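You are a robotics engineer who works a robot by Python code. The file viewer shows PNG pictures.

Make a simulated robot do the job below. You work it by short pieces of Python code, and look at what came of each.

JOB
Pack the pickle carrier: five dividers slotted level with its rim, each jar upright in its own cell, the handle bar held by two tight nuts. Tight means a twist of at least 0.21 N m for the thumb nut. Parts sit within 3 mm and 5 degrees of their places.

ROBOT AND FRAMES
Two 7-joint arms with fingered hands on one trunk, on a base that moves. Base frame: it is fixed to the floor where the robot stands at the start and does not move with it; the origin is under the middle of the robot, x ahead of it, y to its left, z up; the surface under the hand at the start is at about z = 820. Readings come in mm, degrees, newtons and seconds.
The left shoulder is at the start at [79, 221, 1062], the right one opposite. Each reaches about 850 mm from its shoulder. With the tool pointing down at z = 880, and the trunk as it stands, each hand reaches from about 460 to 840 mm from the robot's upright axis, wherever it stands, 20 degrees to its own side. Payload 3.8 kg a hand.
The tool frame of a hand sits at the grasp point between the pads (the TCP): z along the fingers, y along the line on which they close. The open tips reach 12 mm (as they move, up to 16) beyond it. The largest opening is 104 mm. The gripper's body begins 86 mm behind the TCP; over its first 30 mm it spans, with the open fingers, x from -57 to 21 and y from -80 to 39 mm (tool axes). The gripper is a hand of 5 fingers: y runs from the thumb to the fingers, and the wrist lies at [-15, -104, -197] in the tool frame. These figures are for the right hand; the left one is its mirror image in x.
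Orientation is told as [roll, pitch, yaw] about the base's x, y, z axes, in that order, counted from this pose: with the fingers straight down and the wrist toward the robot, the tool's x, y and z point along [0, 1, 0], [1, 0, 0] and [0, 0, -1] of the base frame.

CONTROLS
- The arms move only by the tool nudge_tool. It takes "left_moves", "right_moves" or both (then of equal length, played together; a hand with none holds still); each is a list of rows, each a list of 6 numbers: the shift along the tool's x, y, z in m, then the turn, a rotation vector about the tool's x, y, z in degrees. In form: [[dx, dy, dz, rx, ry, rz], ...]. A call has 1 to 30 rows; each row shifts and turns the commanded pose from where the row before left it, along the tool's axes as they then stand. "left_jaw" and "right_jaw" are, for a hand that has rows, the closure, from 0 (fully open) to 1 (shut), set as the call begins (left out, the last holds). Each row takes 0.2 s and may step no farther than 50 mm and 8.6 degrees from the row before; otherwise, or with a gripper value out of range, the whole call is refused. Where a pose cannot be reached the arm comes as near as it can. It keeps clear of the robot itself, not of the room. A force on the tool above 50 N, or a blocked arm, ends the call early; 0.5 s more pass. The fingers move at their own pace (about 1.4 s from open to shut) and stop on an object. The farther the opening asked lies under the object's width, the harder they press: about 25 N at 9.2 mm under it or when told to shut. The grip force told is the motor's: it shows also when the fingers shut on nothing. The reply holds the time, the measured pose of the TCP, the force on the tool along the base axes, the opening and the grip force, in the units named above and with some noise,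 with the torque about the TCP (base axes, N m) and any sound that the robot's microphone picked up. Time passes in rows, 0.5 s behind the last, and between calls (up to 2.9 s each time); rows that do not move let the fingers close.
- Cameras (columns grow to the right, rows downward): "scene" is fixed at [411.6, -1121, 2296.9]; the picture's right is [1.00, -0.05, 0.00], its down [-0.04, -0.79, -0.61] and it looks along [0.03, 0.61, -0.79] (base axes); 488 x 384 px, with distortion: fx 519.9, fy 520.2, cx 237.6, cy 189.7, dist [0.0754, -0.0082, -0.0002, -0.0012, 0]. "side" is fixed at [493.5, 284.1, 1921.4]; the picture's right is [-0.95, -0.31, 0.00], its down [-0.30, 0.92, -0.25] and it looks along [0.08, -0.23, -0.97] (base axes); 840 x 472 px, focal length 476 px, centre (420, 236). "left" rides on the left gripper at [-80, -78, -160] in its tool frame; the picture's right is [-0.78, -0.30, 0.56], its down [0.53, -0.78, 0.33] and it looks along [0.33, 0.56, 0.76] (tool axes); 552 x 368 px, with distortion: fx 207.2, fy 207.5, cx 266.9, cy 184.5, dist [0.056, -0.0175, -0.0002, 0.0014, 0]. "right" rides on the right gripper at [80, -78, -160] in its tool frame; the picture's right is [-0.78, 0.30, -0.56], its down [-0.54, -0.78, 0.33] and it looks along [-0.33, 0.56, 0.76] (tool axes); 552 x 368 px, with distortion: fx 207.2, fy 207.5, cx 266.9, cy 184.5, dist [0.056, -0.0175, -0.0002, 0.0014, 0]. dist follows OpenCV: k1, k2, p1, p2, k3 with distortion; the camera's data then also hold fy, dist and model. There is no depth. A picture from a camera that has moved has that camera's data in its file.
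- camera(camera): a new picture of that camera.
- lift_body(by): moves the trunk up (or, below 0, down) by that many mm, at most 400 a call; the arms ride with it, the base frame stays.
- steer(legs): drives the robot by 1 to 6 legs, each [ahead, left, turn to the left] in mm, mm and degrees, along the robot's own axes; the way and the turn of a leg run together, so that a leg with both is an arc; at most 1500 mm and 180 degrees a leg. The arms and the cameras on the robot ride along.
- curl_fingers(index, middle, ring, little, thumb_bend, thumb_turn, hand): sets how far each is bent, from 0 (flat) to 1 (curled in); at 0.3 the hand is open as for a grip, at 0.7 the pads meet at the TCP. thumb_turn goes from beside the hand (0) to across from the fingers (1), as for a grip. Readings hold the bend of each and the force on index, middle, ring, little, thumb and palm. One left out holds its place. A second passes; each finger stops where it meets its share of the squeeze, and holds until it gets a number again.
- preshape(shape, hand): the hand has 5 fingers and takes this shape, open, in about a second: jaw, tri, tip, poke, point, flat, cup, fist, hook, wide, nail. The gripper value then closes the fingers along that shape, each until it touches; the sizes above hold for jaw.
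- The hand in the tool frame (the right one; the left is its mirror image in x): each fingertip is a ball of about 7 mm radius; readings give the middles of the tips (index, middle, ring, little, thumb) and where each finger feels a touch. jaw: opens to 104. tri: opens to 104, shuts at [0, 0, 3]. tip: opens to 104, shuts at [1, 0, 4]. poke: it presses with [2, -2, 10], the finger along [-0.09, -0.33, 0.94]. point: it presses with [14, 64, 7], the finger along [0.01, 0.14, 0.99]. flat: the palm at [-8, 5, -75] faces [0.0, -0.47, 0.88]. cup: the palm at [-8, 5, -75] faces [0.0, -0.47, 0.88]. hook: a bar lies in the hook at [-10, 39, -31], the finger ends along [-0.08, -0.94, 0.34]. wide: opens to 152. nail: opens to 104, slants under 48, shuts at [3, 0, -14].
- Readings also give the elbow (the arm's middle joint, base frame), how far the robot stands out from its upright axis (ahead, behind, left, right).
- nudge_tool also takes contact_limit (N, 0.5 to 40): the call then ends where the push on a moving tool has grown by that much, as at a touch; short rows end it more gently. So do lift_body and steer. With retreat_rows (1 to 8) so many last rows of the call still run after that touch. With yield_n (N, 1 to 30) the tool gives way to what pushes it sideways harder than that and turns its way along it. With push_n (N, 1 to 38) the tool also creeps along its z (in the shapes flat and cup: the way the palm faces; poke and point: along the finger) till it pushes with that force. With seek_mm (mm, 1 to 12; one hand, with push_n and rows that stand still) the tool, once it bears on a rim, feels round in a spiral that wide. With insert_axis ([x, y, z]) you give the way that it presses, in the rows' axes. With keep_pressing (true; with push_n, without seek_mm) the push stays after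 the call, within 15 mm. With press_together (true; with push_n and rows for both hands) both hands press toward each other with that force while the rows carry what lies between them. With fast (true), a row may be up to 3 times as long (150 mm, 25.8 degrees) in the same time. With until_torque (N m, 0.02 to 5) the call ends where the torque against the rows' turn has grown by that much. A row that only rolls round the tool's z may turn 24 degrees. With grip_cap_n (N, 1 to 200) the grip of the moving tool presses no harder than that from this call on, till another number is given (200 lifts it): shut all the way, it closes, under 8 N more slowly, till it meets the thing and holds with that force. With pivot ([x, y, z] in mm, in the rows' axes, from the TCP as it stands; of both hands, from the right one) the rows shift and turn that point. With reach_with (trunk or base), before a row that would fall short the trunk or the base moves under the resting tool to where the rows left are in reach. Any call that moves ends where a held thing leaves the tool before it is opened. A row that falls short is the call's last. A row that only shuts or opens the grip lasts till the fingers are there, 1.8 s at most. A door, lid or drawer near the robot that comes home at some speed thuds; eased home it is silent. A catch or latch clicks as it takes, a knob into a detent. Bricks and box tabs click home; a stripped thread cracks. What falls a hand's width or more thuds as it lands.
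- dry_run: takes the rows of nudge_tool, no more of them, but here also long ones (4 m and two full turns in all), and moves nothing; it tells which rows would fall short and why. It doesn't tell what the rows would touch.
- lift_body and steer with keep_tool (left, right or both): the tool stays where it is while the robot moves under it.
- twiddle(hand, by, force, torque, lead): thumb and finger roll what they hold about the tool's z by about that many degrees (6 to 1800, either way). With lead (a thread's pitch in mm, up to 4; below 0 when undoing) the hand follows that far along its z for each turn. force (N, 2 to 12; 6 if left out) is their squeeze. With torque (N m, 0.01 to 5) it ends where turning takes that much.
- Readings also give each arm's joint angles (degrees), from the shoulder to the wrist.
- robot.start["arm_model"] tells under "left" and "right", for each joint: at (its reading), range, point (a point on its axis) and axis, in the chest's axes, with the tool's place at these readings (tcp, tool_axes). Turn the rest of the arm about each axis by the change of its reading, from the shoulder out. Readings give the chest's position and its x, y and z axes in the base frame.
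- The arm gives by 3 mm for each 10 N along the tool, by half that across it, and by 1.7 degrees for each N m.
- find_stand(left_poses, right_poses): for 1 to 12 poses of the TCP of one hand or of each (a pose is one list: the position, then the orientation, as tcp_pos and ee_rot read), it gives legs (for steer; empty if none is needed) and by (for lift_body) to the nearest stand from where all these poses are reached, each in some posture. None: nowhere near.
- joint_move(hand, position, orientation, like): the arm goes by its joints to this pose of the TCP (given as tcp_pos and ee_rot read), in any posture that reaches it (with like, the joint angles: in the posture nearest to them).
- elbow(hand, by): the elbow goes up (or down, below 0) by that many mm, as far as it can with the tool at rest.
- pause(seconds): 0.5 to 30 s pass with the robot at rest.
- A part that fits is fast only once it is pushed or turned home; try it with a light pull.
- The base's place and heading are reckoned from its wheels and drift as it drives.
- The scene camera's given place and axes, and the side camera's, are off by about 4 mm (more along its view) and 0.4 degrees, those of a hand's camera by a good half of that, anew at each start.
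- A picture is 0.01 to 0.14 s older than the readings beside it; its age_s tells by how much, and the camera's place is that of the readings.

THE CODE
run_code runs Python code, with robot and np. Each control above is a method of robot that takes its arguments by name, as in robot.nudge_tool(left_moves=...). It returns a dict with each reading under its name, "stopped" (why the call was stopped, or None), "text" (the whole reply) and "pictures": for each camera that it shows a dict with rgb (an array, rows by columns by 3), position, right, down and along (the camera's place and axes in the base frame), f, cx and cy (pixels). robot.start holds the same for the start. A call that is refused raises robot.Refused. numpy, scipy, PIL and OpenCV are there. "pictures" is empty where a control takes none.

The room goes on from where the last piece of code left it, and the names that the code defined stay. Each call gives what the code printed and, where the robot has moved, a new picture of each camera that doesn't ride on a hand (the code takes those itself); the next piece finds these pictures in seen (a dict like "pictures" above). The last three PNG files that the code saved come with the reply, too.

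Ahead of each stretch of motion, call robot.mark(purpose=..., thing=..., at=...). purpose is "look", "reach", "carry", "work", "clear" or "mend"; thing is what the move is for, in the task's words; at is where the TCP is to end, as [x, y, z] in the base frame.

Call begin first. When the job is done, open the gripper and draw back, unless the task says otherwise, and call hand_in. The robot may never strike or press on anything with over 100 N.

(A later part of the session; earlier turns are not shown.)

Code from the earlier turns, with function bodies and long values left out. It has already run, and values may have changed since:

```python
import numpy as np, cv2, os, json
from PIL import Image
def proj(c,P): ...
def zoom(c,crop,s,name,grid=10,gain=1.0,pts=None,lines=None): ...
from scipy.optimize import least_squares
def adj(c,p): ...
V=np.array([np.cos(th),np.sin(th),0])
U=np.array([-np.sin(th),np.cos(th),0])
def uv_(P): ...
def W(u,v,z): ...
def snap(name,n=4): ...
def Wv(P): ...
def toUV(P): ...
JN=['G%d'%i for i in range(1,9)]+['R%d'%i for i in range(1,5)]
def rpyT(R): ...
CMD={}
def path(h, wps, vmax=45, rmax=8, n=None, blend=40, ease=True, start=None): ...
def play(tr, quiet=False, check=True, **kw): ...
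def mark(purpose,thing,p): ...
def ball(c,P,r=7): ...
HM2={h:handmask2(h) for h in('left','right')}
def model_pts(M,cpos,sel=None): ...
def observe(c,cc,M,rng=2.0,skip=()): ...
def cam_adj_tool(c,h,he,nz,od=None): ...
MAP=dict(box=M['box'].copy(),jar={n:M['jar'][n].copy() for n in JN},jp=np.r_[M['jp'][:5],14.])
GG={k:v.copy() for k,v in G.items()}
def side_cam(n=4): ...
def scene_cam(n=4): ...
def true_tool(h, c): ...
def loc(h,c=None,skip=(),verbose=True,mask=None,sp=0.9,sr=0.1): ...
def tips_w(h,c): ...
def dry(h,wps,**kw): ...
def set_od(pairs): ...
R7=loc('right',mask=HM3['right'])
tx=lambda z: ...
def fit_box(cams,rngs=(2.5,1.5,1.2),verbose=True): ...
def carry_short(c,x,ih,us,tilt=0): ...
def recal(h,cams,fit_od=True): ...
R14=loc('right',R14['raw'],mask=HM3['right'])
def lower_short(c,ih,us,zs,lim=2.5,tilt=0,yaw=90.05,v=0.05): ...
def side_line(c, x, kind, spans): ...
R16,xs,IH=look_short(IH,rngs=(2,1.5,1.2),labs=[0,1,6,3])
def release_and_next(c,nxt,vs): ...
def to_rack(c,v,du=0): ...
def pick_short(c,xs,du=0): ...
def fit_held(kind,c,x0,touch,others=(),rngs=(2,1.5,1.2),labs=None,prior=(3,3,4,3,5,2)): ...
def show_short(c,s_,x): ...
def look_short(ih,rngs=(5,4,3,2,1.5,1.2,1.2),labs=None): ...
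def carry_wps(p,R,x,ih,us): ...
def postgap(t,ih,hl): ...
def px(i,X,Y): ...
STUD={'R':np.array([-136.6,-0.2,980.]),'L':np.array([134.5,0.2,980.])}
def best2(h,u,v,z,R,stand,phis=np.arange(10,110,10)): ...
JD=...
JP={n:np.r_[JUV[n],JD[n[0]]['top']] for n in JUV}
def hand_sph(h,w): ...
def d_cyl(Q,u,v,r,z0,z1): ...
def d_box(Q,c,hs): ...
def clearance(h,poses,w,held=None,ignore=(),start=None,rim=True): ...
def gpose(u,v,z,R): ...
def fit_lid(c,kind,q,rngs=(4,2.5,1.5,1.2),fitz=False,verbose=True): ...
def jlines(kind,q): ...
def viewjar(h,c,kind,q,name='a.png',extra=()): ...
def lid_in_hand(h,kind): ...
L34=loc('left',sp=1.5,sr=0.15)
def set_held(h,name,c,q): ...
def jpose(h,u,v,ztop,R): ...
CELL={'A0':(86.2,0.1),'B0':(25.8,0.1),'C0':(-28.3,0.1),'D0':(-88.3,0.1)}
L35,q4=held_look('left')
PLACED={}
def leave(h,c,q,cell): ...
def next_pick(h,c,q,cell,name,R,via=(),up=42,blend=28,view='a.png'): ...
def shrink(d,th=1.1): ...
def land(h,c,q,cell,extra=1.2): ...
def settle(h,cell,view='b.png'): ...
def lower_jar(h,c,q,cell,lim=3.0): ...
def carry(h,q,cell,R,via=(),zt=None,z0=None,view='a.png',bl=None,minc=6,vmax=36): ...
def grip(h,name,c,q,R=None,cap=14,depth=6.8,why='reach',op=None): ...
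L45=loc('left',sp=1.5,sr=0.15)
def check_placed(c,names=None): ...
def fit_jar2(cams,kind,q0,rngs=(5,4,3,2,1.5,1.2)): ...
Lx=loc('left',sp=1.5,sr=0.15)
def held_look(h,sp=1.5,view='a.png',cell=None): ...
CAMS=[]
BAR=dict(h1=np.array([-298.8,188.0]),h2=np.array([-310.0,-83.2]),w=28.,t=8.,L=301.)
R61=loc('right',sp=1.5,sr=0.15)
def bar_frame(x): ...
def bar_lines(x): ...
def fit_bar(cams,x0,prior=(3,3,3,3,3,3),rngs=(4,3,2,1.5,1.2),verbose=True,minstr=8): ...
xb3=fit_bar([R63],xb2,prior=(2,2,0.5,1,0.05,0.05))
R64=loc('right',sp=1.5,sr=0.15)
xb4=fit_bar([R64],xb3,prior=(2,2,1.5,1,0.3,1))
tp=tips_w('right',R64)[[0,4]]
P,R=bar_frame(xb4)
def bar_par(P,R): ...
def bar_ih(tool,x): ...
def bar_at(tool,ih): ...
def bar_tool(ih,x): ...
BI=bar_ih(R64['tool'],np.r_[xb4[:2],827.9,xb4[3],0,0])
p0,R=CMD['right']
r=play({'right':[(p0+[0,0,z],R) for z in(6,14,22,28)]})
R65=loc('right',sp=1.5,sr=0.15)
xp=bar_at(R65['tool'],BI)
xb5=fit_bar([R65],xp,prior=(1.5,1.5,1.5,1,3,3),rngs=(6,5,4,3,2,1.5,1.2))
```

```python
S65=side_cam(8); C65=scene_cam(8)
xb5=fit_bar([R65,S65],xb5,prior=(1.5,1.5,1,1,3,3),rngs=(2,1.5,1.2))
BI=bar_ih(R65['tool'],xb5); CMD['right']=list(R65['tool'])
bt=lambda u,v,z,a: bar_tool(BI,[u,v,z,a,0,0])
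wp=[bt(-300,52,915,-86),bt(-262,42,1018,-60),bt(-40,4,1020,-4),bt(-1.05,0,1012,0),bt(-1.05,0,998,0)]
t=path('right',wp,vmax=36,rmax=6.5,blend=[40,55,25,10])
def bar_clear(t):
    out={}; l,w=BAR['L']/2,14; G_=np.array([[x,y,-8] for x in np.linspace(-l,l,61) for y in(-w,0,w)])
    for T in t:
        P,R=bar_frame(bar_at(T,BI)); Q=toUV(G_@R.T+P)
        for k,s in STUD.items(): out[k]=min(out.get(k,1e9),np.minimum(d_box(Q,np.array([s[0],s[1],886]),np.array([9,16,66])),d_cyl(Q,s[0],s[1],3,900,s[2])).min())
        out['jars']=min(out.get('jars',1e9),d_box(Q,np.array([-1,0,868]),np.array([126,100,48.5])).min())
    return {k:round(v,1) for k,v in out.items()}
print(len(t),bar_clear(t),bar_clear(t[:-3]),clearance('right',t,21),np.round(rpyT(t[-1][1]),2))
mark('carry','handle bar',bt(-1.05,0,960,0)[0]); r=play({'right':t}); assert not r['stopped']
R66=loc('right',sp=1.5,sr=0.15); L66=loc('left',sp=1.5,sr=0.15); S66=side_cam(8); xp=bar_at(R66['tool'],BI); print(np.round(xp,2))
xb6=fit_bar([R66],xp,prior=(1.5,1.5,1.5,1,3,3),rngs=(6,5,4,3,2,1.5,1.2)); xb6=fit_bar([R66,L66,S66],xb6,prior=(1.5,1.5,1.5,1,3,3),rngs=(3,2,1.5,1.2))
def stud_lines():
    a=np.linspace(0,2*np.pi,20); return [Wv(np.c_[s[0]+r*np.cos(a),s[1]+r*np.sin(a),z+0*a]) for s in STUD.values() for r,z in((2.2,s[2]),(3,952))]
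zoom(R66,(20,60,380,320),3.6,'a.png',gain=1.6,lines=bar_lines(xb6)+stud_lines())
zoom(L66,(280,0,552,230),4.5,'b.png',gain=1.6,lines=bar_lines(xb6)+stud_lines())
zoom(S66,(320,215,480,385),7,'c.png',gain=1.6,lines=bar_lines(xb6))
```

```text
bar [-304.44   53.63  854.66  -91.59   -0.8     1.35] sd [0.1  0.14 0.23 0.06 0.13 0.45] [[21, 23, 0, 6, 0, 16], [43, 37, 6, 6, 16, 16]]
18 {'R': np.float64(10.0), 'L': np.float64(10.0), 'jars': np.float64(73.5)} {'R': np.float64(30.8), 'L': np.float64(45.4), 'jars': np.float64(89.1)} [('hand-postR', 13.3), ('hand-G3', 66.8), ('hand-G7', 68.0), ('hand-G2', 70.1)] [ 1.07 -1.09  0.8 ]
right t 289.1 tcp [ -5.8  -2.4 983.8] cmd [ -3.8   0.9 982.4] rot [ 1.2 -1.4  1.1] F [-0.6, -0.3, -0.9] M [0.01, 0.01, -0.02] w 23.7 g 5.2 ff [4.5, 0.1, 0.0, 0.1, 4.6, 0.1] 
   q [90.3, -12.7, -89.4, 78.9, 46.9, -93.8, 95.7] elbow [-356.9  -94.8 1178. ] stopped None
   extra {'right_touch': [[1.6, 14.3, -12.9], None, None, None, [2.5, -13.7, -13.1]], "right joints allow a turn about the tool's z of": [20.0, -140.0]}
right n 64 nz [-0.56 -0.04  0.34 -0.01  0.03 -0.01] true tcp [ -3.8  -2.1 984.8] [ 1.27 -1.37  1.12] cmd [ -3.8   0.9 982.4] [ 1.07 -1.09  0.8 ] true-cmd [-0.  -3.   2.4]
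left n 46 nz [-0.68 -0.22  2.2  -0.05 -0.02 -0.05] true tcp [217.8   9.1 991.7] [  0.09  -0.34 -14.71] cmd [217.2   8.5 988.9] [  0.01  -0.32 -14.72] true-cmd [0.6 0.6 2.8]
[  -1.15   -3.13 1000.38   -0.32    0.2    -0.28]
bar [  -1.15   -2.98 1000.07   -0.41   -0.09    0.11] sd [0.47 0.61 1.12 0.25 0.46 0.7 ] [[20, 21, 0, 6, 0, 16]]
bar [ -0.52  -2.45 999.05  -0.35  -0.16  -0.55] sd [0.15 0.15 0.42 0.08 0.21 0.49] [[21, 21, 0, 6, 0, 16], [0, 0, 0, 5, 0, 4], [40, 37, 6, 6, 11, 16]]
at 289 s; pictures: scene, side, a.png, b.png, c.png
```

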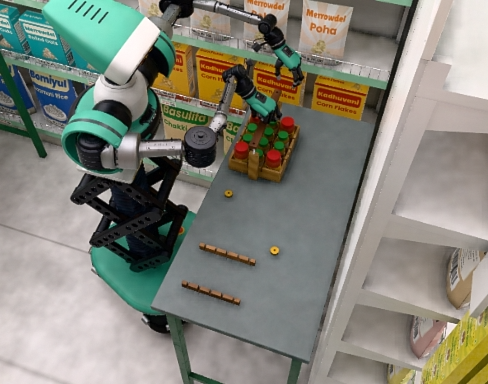

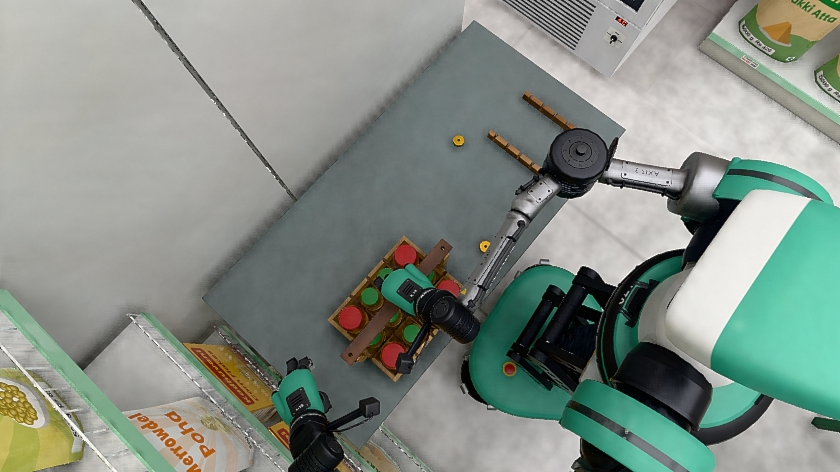

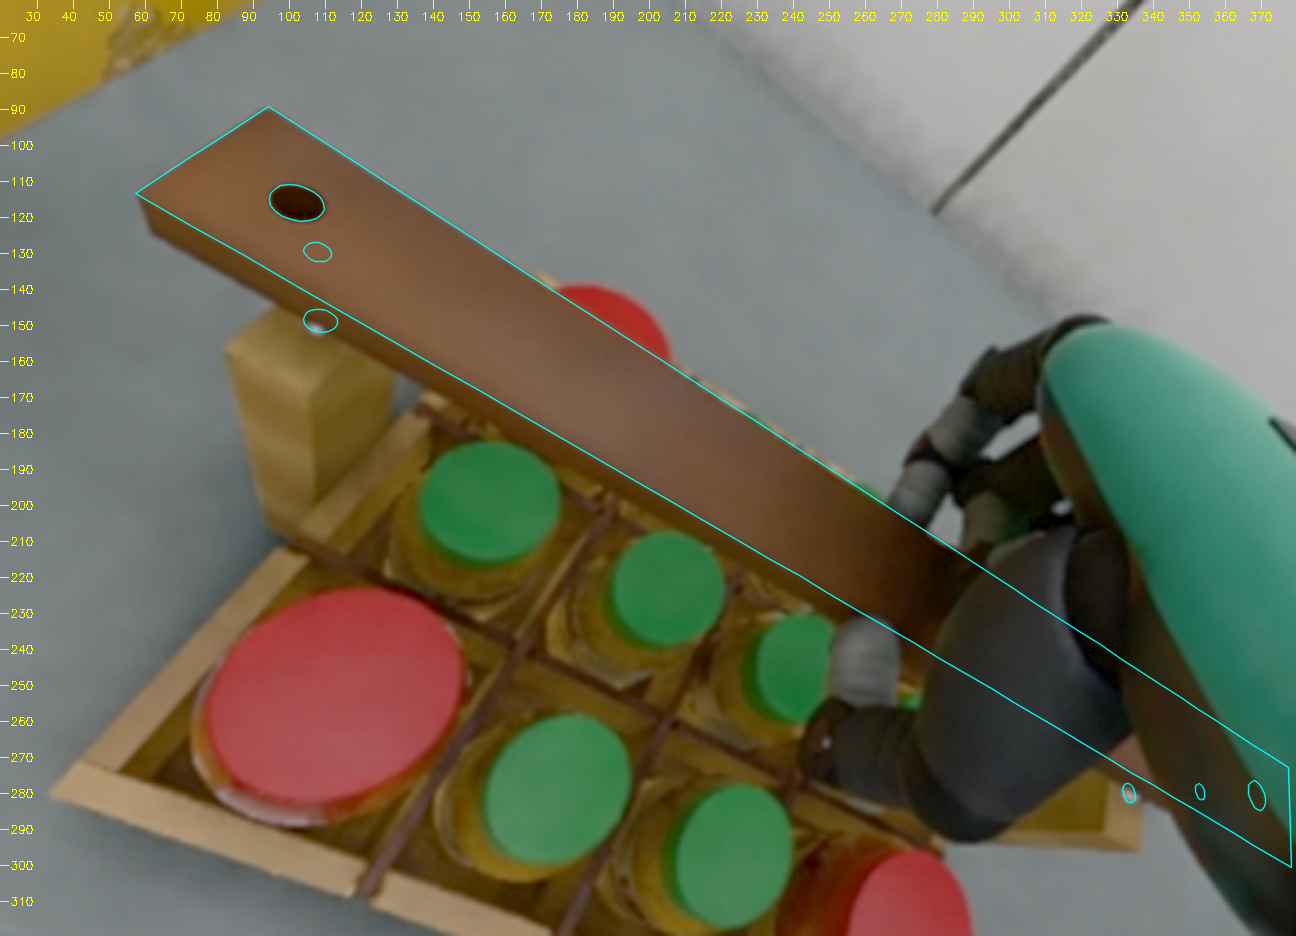

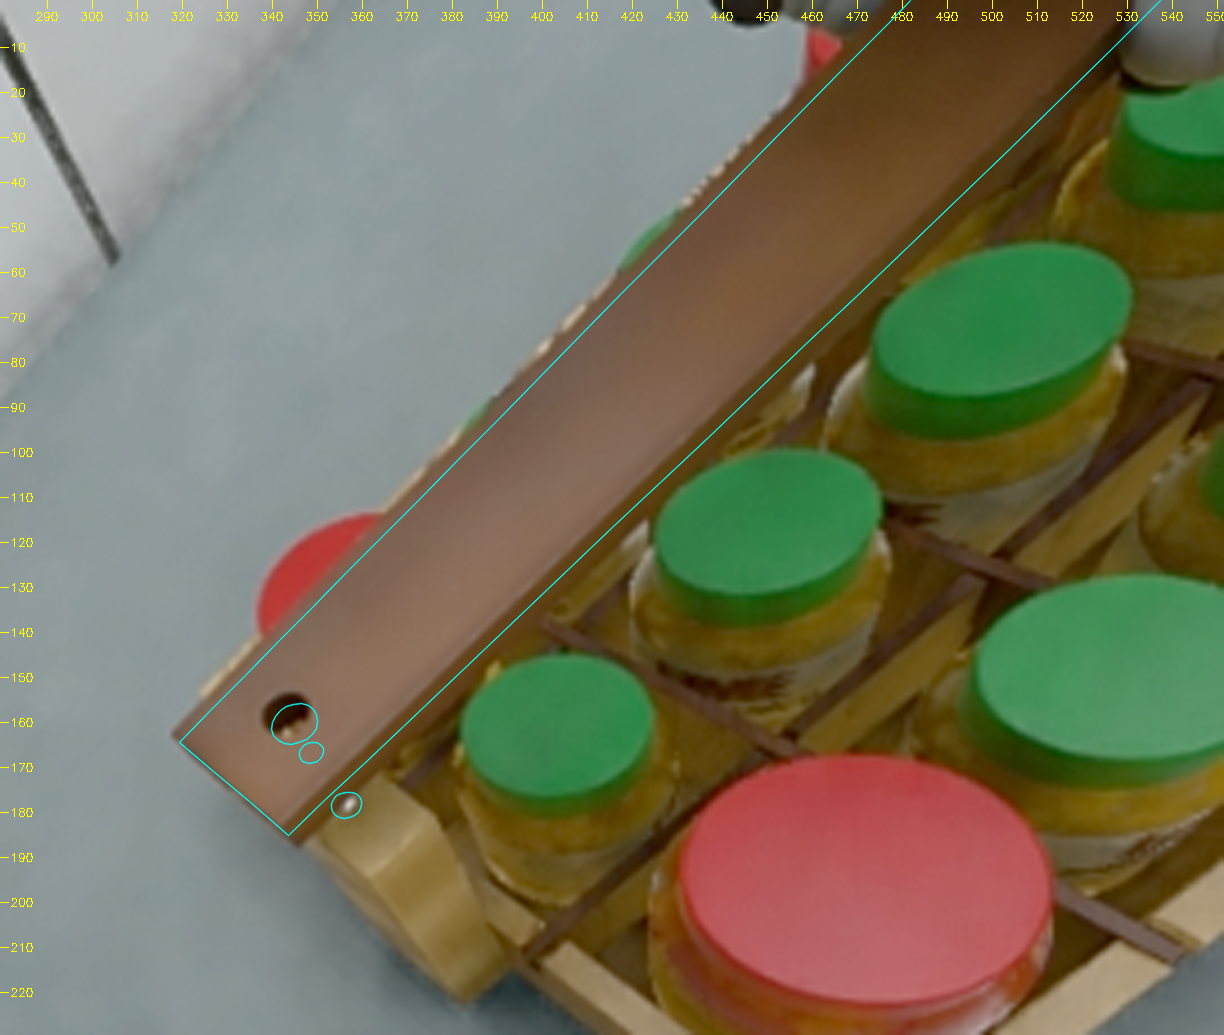

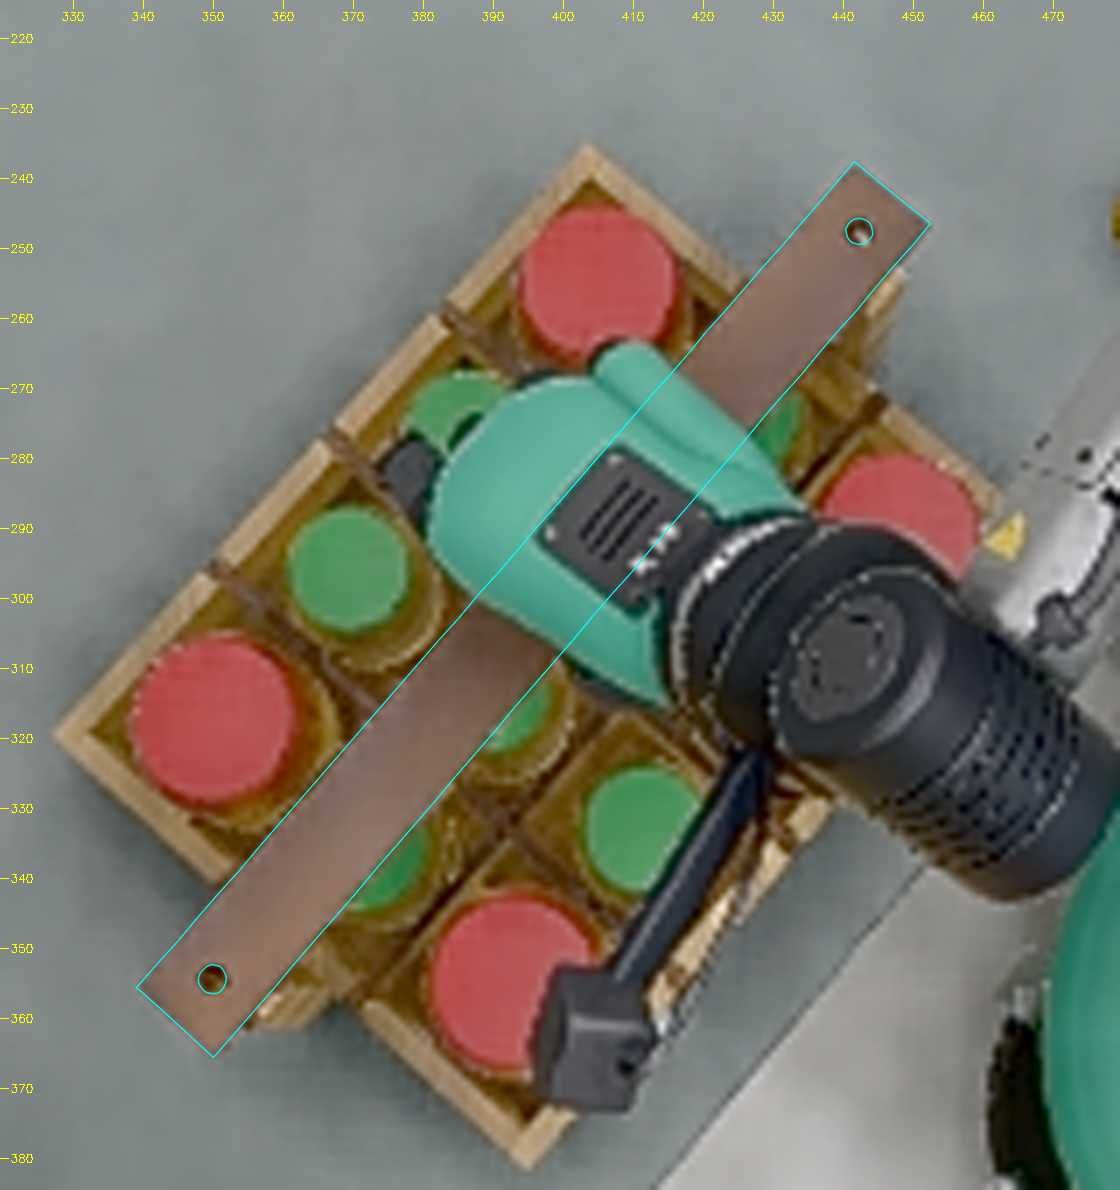

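```python
MAP_OLD=dict(MAP); MAP=dict(MAP); MAP['jar']={n:W(JP[n][0],JP[n][1],0)[:2] for n in JN}; MAP['jp']=np.array([904.8,17.9,14.5,916.2,23.4,14.]); GONE=set()
# bundle: lids + rim in pictures where the listed jars were already placed and not held
order=['G8','G7','G5','G4','R2','R3','R4','G3','G6','G2','G1','R1']
BC=[('left',L45,order[:7]),('left',Lx,order[:9]),('right',CAMS[0],order[:9]),('right',CAMS[1],order[:9]),('right',CAMS[2],order[:10]),('right',CAMS[3],order[:10]),('right',CAMS[4],order[:11]),('right',CAMS[5],order[:11]),('right',R61,order),('right',R66,order),('side',S65,order),('side',S66,order)]
print(len(CAMS),[uv_(c_['position']).tolist() for c_ in CAMS])
def unp(x):
    M=dict(MAP); M['jar']={n:x[2*i:2*i+2] for i,n in enumerate(JN)}; M['jp']=np.array([x[24],x[25],x[26],x[27],x[28],14.]); return M
x0=np.r_[np.concatenate([MAP['jar'][n] for n in JN]),MAP['jp'][:5],np.zeros(6*len(BC))]; x=x0.copy()
for rng in(2,1.3):
    M=unp(x); obs=[]
    for i,(h,c_,ns) in enumerate(BC):
        cc=adj(c_,x[29+6*i:35+6*i]); raw=c_.get('raw',c_); e,n,ok,ids=observe(raw,cc,M,rng,skip=set(JN)-set(ns)); obs.append((e,n,ok,np.array(cc['position'])))
    def f(x):
        M=unp(x); r=[(x[:29]-x0[:29])/np.r_[[2]*24,1.5,.4,1,1.5,.6]]
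        for i,((h,c_,ns),(e,n,ok,cp_)) in enumerate(zip(BC,obs)):
            z=x[29+6*i:35+6*i]; P=model_pts(M,cp_)[0][ok]; d=np.einsum('ij,ij->i',proj(adj(c_,z),P)-e[ok],n[ok])/0.3
            r+=[np.sign(d)*np.sqrt(np.log1p(d*d))*0.5,z/([1.2]*3+[.12]*3)]
        return np.concatenate(r)
    x=least_squares(f,x,max_nfev=8,x_scale='jac').x
M=unp(x); print('jp',np.round(M['jp'],2),[int(o[2].sum()) for o in obs]); print(np.round(x[29:].reshape(-1,6),2))
for cell,n in PLACED.items(): print(cell,n,np.round(toUV(np.r_[M['jar'][n],0])[0][:2]-CELL[cell],1),end=' | ')
xBA=x
```

```text
6 [[15.1, -38.5, 1109.6], [17.8, -40.5, 1061.9], [-17.6, -171.1, 1112.2], [-20.9, -170.0, 1060.5], [-41.6, -183.7, 1105.2], [-43.0, -184.8, 1054.0]]
jp [904.5   18.17  14.73 916.35  23.55  14.  ] [178, 204, 156, 139, 159, 157, 247, 215, 129, 168, 400, 245]
[[ 0.18 -0.15  0.14  0.02  0.04  0.03]
 [ 0.18 -0.22  0.19  0.04  0.02 -0.03]
 [ 0.31  0.31 -0.11 -0.01  0.04 -0.01]
 [ 0.21  0.23  0.01 -0.03  0.02  0.03]
 [-0.32  0.04  0.15  0.01 -0.06  0.  ]
 [-0.13  0.08 -0.01 -0.02 -0.04  0.02]
 [-0.43 -0.09  0.11  0.   -0.07 -0.01]
 [-0.23  0.05  0.11 -0.05 -0.04  0.03]
 [ 0.07  0.23  0.5  -0.12  0.06 -0.02]
 [-0.03 -0.08  0.28  0.01 -0.01 -0.01]
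 [-0.27  0.13  0.41  0.   -0.01 -0.03]
 [-0.1   0.11  0.15  0.   -0.01 -0.  ]]
A0 G8 [-0.7 -0.2] | B0 G7 [0.7 2.3] | B+ G5 [ 1.3 -1.3] | D0 G4 [ 0.2 -0.2] | D+ R2 [-0.4 -2. ] | A+ R3 [ 0.8 -2.9] | A- R4 [-1.1 -0.7] | C0 G3 [0.1 0.5] | B- G6 [ 0.8 -1. ] | C+ G2 [-0.2  0.4] | C- G1 [-1.1  1.3] | D- R1 [-1.4 -1.7] |
at 289 s; pictures: none, as the robot has not moved
```

```python
MAP=M
for n in JN: JP[n]=np.r_[toUV(np.r_[MAP['jar'][n],0])[0][:2],MAP['jp'][0 if n[0]=='G' else 3]]
JD['G']['rl']=18.1; JD['R']['rl']=23.5
BCa=[adj(c_,xBA[29+6*i:35+6*i]) for i,(h,c_,ns) in enumerate(BC)]
GG['S']=GG['S']+(xBA[29+60:35+60]+xBA[29+66:35+66])/2
cs_=[BCa[1],BCa[0],BCa[2],BCa[3],BCa[4],R7,R14,R16,L34,L35]
ims=[]
for c_ in cs_:
    q_=proj(c_,W(134.5,0.2,972))[0]; x0_,y0_=int(q_[0]-20),int(q_[1]-20)
    if not(0<=x0_<510 and 0<=y0_<328): print('out',q_); continue
    im=zoom(c_,(x0_,y0_,x0_+40,y0_+40),10,None,gain=1.2,lines=stud_lines()[2:]); ims.append(im); print(x0_,y0_,uv_(c_['position']))
while len(ims)%3: ims.append(ims[0]*0)
Image.fromarray(np.vstack([np.hstack(ims[i:i+3]) for i in range(0,len(ims),3)])).save('a.png')
```

```text
329 148 [ 159.4  -87.6 1146.5]
329 149 [ 159.1  -87.7 1147.3]
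11 39 [  15.5  -38.3 1109.5]
out [ 12.88724804 -30.63011353]
237 48 [ -17.7 -171.4 1112.3]
171 47 [ 109.1 -124.3 1061.3]
300 113 [ -41.6  -81.9 1059.9]
331 73 [ -37.1  -85.7 1019. ]
360 101 [ 152.3  -26.7 1023. ]
211 251 [  30.9 -134.9 1082.5]
at 289 s; pictures: a.png
```

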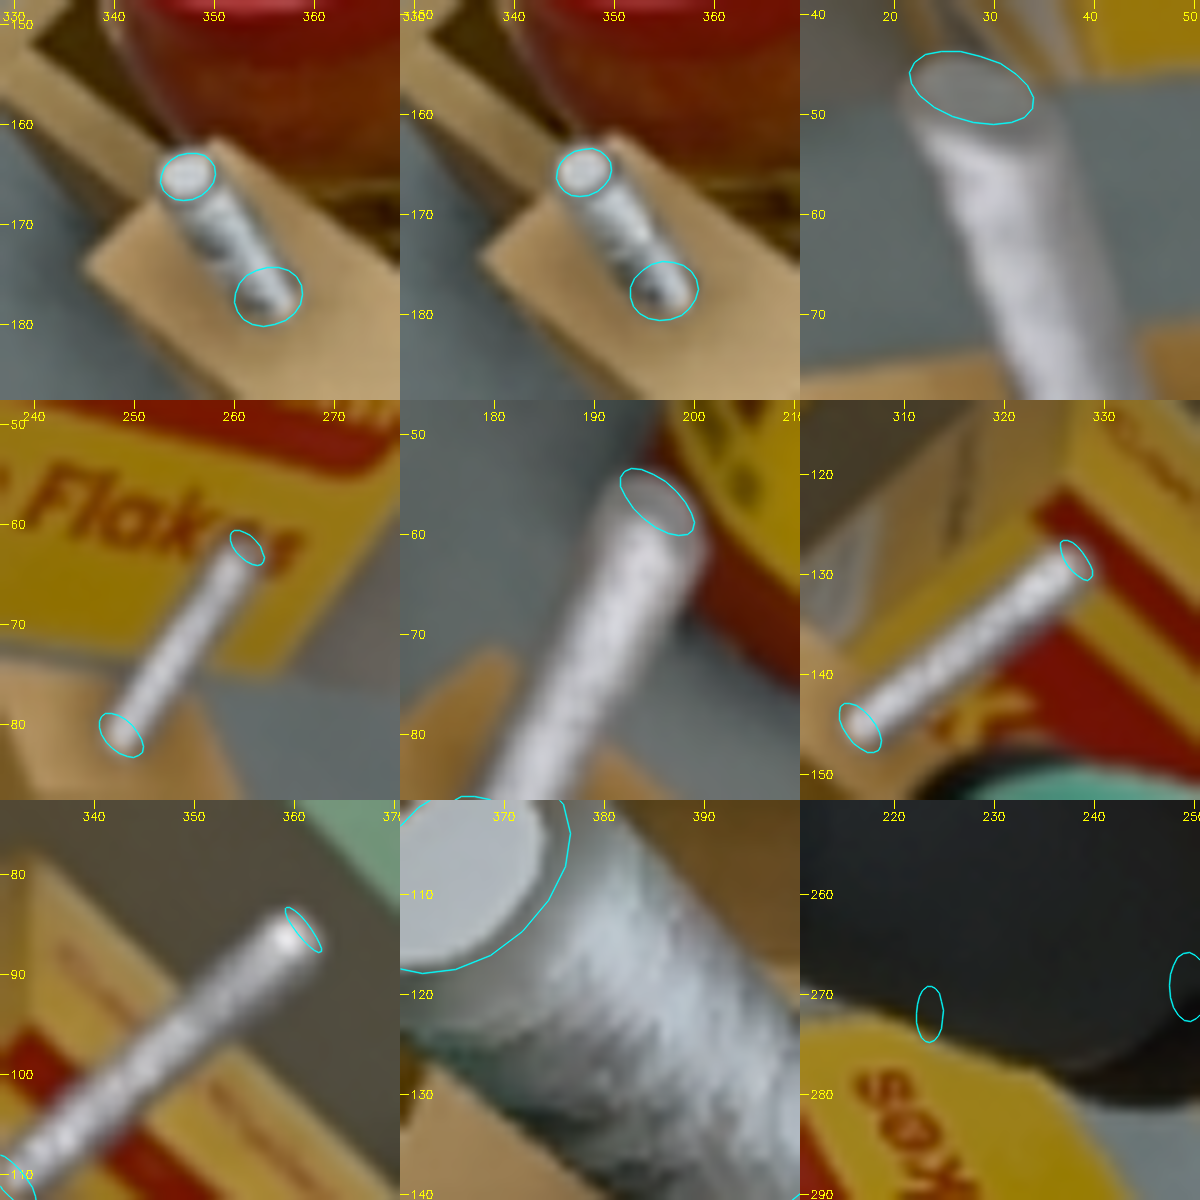

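```python
LPOSE=BCa[1]
def bar_mask(c,x,pad=4):
    P,R=bar_frame(x); l,w=BAR['L']/2,14; Q=np.array([[a,b,z] for a in np.linspace(-l,l,12) for b in(-w,w) for z in(0,-8)])@R.T+P
    q=proj(c,Q); q=q[np.abs(q).max(1)<3000]; m=np.zeros(c['rgb'].shape[:2],np.uint8); cv2.fillConvexPoly(m,cv2.convexHull(np.round(q).astype(np.int32)),1)
    return cv2.dilate(m,np.ones((2*pad+1,2*pad+1),np.uint8))>0
def look_bar(ih,view=True,prior=(1.5,1.5,1.5,1,3,3),rngs=(5,4,3,2,1.5,1.2)):
    raw=snap('right',6); c0=cam_adj_tool(raw,'right',GG['right'],np.zeros(6),GG['od']); x0=bar_at(true_tool('right',c0),ih)
    cr=loc('right',c=raw,mask=HM2['right']|bar_mask(c0,x0),sp=1.5,sr=0.15); cr['mask']=HM2['right']
    rawl=snap('left',6); cl=loc('left',c=rawl,mask=HM2['left']|bar_mask(dict(LPOSE),x0,7),sp=1.5,sr=0.15,verbose=False); cl['mask']=HM2['left']
    print('left cam vs ref',np.round(np.array(cl['position'])-LPOSE['position'],1))
    s_=side_cam(10); xp=bar_at(cr['tool'],ih)
    x=fit_bar([cr],xp,prior=prior,rngs=rngs); x=fit_bar([cr,cl,s_],x,prior=prior,rngs=(3,2,1.5,1.2))
    P,R=bar_frame(x)
    for k,sg in(('L',1),('R',-1)):
        hb=toUV(P+R@[sg*135.6,0,-8])[0]; print('hole',k,'bottom - stud top',np.round(hb-STUD[k],2))
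    if view:
        a=zoom(cr,(50,80,170,190),5,None,gain=1.6,lines=bar_lines(x)+stud_lines()); b=zoom(cl,(300,120,420,230),5,None,gain=1.6,lines=bar_lines(x)+stud_lines())
        d=zoom(s_,(332,338,372,373),15,None,gain=1.4,lines=bar_lines(x)); e=zoom(s_,(422,232,462,267),15,None,gain=1.4,lines=bar_lines(x))
        Image.fromarray(np.vstack([np.hstack([a,b]),np.hstack([d,e])])).save('a.png')
    return cr,x,bar_ih(cr['tool'],x),(cl,s_)
R67,xb7,BI7,_=look_bar(BI); print(np.round(BI7[0],1),np.round(BI[0],1))
```

```text
right n 146 nz [-0.6  -0.14  0.6  -0.    0.02 -0.02] true tcp [ -3.9  -2.1 985.1] [ 1.28 -1.37  1.11] cmd [ -3.8   0.9 982.4] [ 1.07 -1.09  0.8 ] true-cmd [-0.1 -3.   2.6]
left cam vs ref [ 0.3 -0.5  0.1]
bar [  -1.2    -2.95 1000.31   -0.4    -0.09    0.12] sd [0.47 0.61 1.12 0.25 0.45 0.71] [[20, 21, 0, 6, 0, 16]]
bar [  -0.56   -2.5  1000.33   -0.27   -0.55   -0.48] sd [0.13 0.16 0.41 0.07 0.19 0.51] [[21, 20, 0, 6, 0, 16], [21, 22, 0, 6, 0, 13], [40, 37, 6, 6, 11, 16]]
hole L bottom - stud top [ 0.46 -3.28 11.02]
hole R bottom - stud top [ 0.37 -1.59 13.64]
[  3.7   0.  -15.2] [  3.   -0.6 -15.5]
at 289 s; pictures: a.png
```

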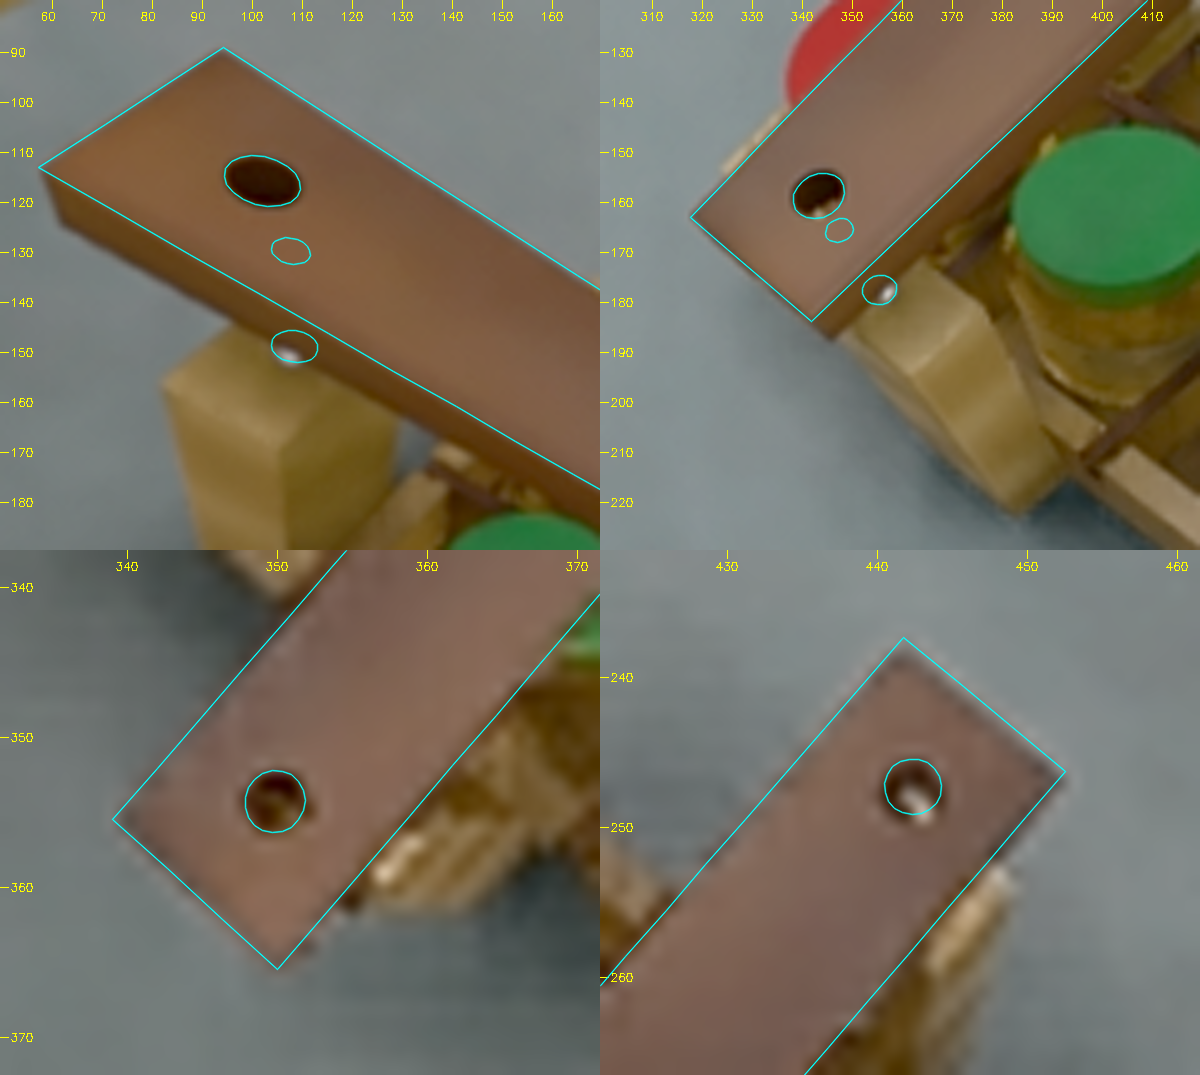

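```python
def bar_move(c,x,ih,du,dv,dyaw,dzs,**kw):
    CMD['right']=list(c['tool']); tr=[]
    for i,dz in enumerate(dzs):
        a=min(1,(i+1)/max(1,min(2,len(dzs)-1))); y=np.array(x)+[du*a,dv*a,dz,dyaw*a,0,0]; tr.append(bar_tool(ih,y))
    return play({'right':tr},**kw)
mark('work','handle bar',bar_tool(BI7,[-1.05,0,960,0.08,xb7[4],xb7[5]])[0])
r=bar_move(R67,xb7,BI7,-0.4,1.7,0.3,(-2,-5,-7))
R68,xb8,BI8,_=look_bar(BI7)
```

```text
right t 289.9 tcp [ -5.9  -2.3 978.2] cmd [ -4.3  -0.4 978.1] rot [ 1.2 -1.2  0.6] F [0.3, 0.1, -1.0] M [-0.01, -0.04, 0.01] w 23.7 g 5.8 ff [4.5, 0.0, 0.1, 0.0, 4.5, 0.0] 
   q [89.6, -12.8, -90.0, 78.3, 46.3, -93.3, 96.1] elbow [-357.7  -98.5 1173.3] stopped None
   extra {'right_touch': [[2.1, 13.8, -12.9], None, None, None, [2.3, -14.0, -12.6]], "right joints allow a turn about the tool's z of": [20.0, -140.0]}
right n 148 nz [-1.17  0.62  1.08  0.02  0.05  0.  ] true tcp [ -3.4  -0.4 977.3] [ 1.3  -1.34  0.68] cmd [ -4.3  -0.4 978.1] [ 1.28 -1.37  0.81] true-cmd [ 0.9 -0.  -0.8]
left cam vs ref [0.3 0.2 0. ]
bar [ -0.64  -1.15 992.19  -0.    -0.03  -0.39] sd [0.46 0.59 1.11 0.24 0.45 0.7 ] [[19, 22, 0, 6, 0, 16]]
bar [ -0.23  -0.9  991.92   0.12  -0.21  -1.23] sd [0.13 0.16 0.43 0.07 0.2  0.52] [[20, 21, 0, 6, 0, 16], [23, 20, 0, 6, 0, 14], [38, 40, 6, 6, 14, 16]]
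hole L bottom - stud top [ 0.84 -0.65  3.42]
hole R bottom - stud top [ 0.74 -0.82  4.43]
at 290 s; pictures: scene, side, a.png
```

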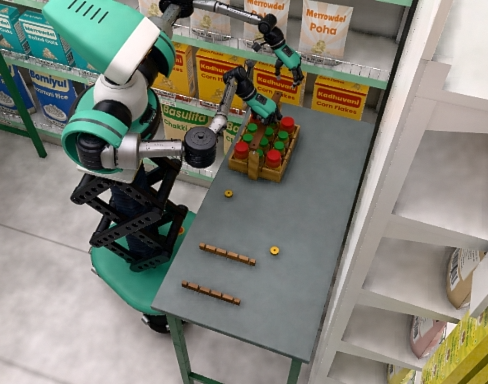

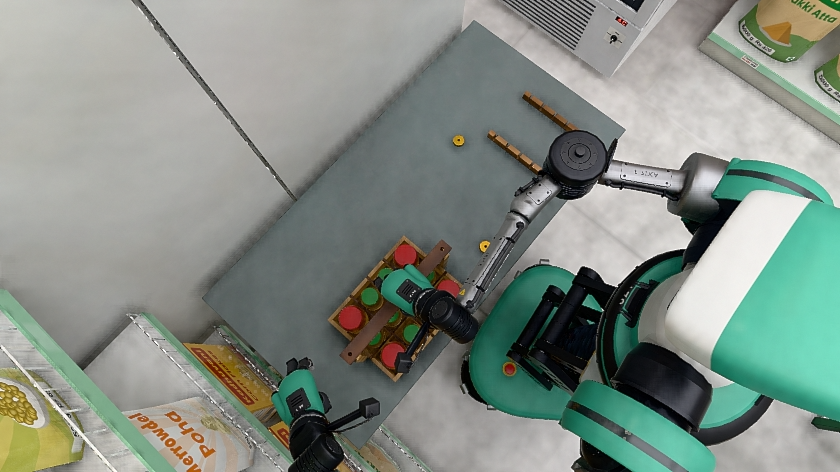

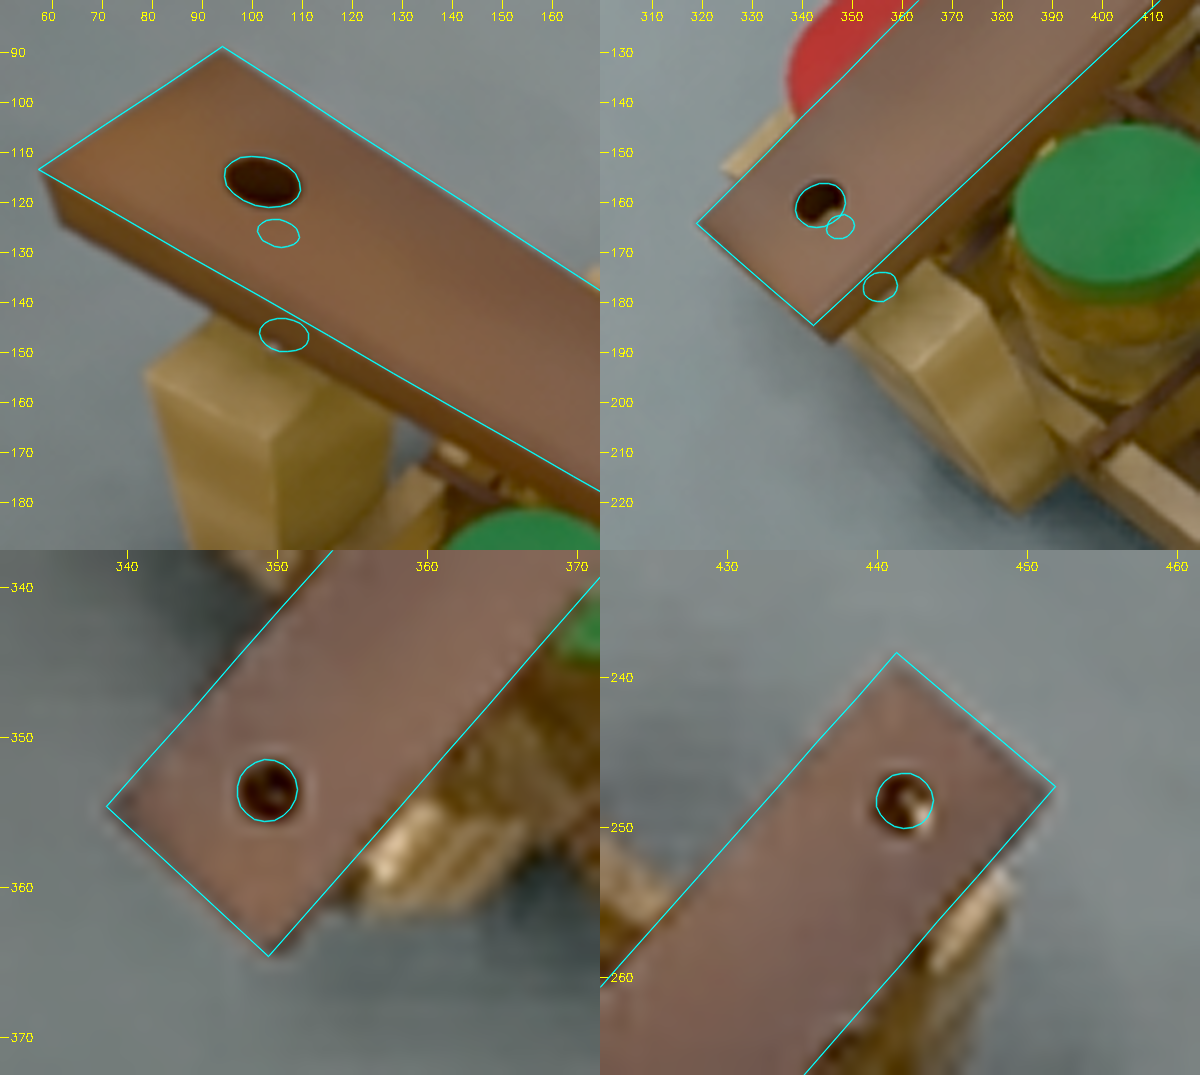

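```python
r=bar_move(R68,xb8,BI8,-0.5,0.6,0,(-1,-2.5,-4.5,-7,-9.5),contact_limit=3)
R69,xb9,BI9,_=look_bar(BI8,rngs=(7,6,5,4,3,2,1.5,1.2))
```

```text
right t 291.3 tcp [ -5.8   0.6 967.6] cmd [ -3.9   0.2 967.8] rot [ 1.2 -1.5  0.6] F [0.3, 0.5, -0.5] M [-0.02, 0.01, 0.0] w 23.7 g 4.9 ff [4.6, 0.1, 0.0, 0.0, 4.6, 0.0] 
   q [88.7, -12.8, -90.8, 78.0, 45.5, -92.5, 96.4] elbow [-356.4  -94.  1167.5] stopped None
   extra {'right_touch': [[1.8, 14.1, -12.5], None, None, None, [1.3, -13.8, -13.3]], "right joints allow a turn about the tool's z of": [20.0, -140.0]}
right n 147 nz [-0.78  0.51 -0.02  0.01  0.04  0.01] true tcp [ -4.1   0.8 967.7] [ 1.29 -1.4   0.67] cmd [ -3.9   0.2 967.8] [ 1.3  -1.34  0.68] true-cmd [-0.2  0.7 -0.1]
left cam vs ref [0.4 0.1 0. ]
bar [ -1.31   0.31 982.1   -0.07  -0.16  -0.43] sd [0.52 0.6  1.1  0.28 0.48 0.72] [[18, 21, 0, 6, 0, 14]]
bar [ -0.45   0.47 982.44   0.23  -0.9   -1.17] sd [0.16 0.18 0.44 0.09 0.21 0.51] [[18, 21, 0, 6, 0, 14], [23, 23, 0, 6, 0, 8], [39, 40, 6, 6, 13, 9]]
hole L bottom - stud top [ 0.51  0.97 -7.69]
hole R bottom - stud top [ 0.44  0.29 -3.42]
at 291 s; pictures: scene, side, a.png
```

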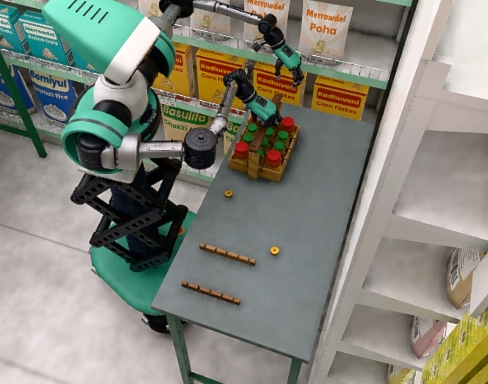

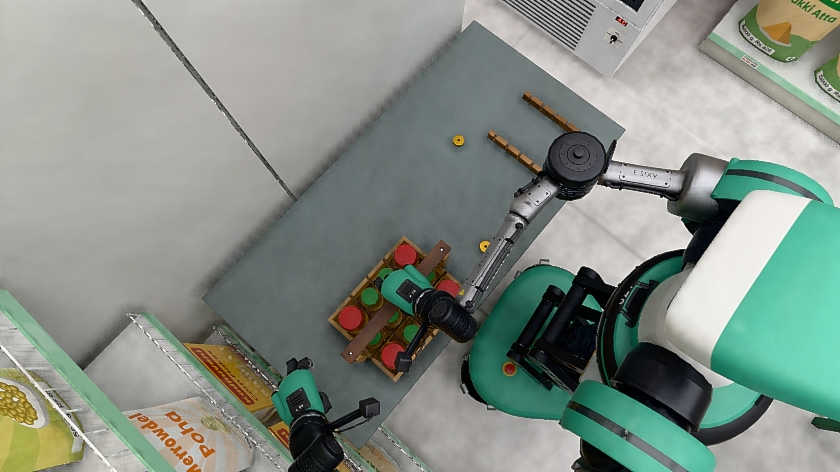

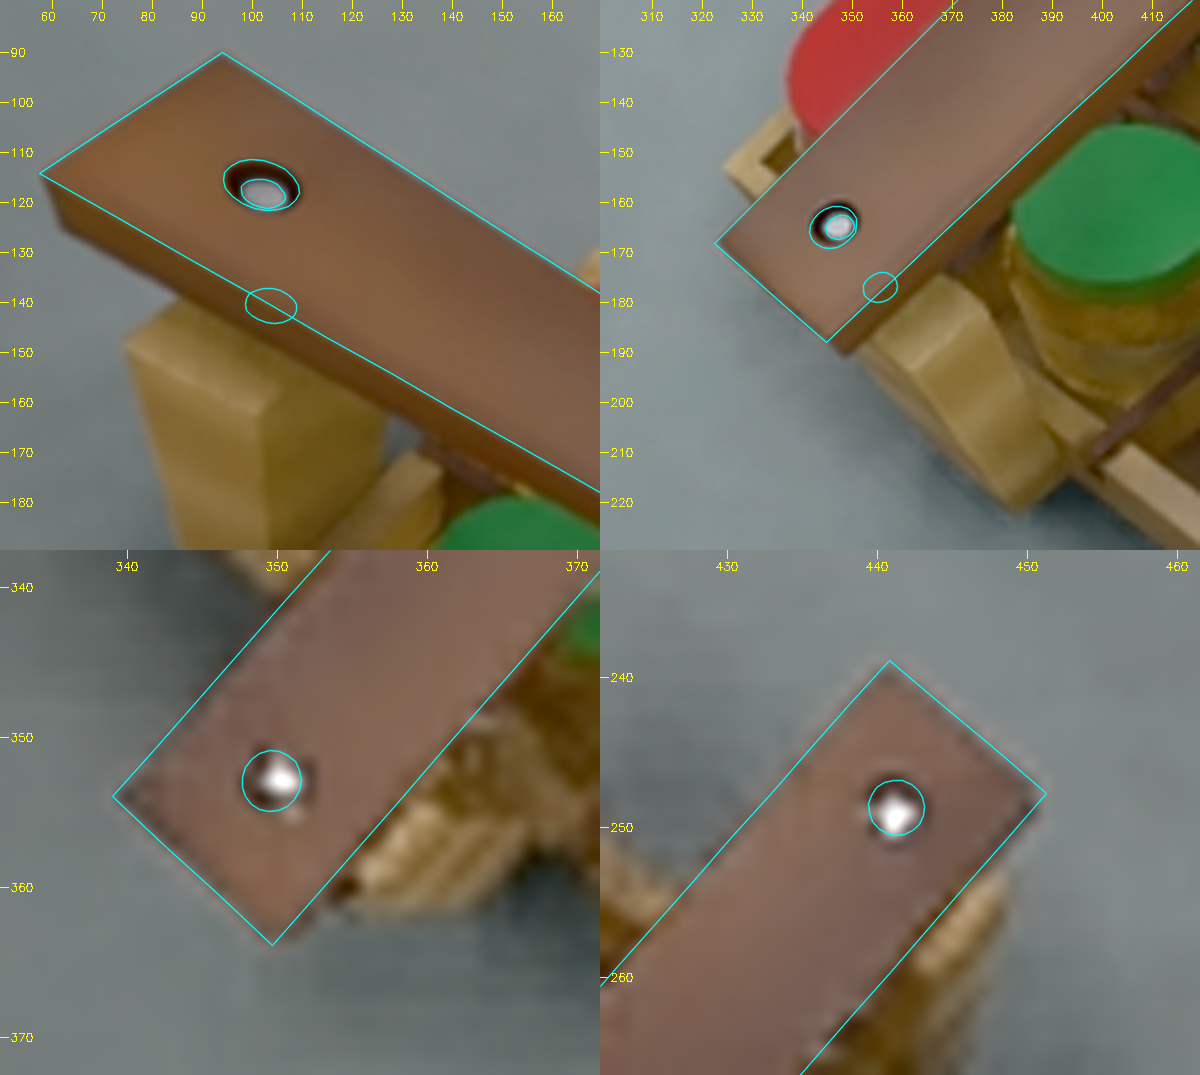

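```python
r=bar_move(R69,xb9,BI9,-0.2,-0.4,0,(-3,-8,-13,-17,-20,-21.5,-22.7,-23.7),contact_limit=2.5)
R70,xb10,BI10,(L70,S70)=look_bar(BI9,rngs=(7,6,5,4,3,2,1.5,1.2))
```

```text
right t 293.3 tcp [ -5.2  -0.1 948.9] cmd [ -4.9   0.7 948.4] rot [ 1.3 -1.4  0.5] F [0.4, 0.2, -0.6] M [-0.02, 0.02, 0.03] w 23.6 g 5.1 ff [5.3, 0.0, 0.1, 0.1, 5.4, 0.0] 
   q [86.8, -12.8, -92.3, 77.4, 44.0, -91.2, 97.1] elbow [-356.9  -97.4 1159.5] stopped stopped in row 7 (right hand): the force on the tool changed by as much as was asked; the commanded pose now lies on the row's line, as far along as the tool got
   extra {'right_touch': [[1.2, 14.1, -12.0], None, None, None, [1.1, -14.0, -12.8]], "right joints allow a turn about the tool's z of": [20.0, -140.0], 'stopped in row 7 (right hand)': "the force on the tool changed by as much as was asked; the commanded pose now lies on the row's line, as far along as the tool got"}
right n 170 nz [-0.46 -0.27  0.16  0.03 -0.03  0.04] true tcp [ -4.2   0.9 948.5] [ 1.35 -1.35  0.67] cmd [ -4.9   0.7 948.4] [ 1.31 -1.33  0.65] true-cmd [0.7 0.2 0.1]
left cam vs ref [ 0.4  0.1 -0. ]
bar [ -0.96   0.4  962.95  -0.23  -0.03  -0.99] sd [0.69 0.6  1.1  0.31 0.54 0.83] [[20, 21, 0, 6, 0, 10]]
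bar [ -0.44   0.54 963.01  -0.08  -0.41  -1.43] sd [0.14 0.17 0.41 0.08 0.19 0.46] [[21, 21, 0, 6, 0, 11], [28, 21, 0, 6, 0, 11], [38, 35, 6, 6, 9, 16]]
hole L bottom - stud top [  0.6    0.35 -25.96]
hole R bottom - stud top [  0.51   1.14 -24.02]
at 293 s; pictures: scene, side, a.png
```

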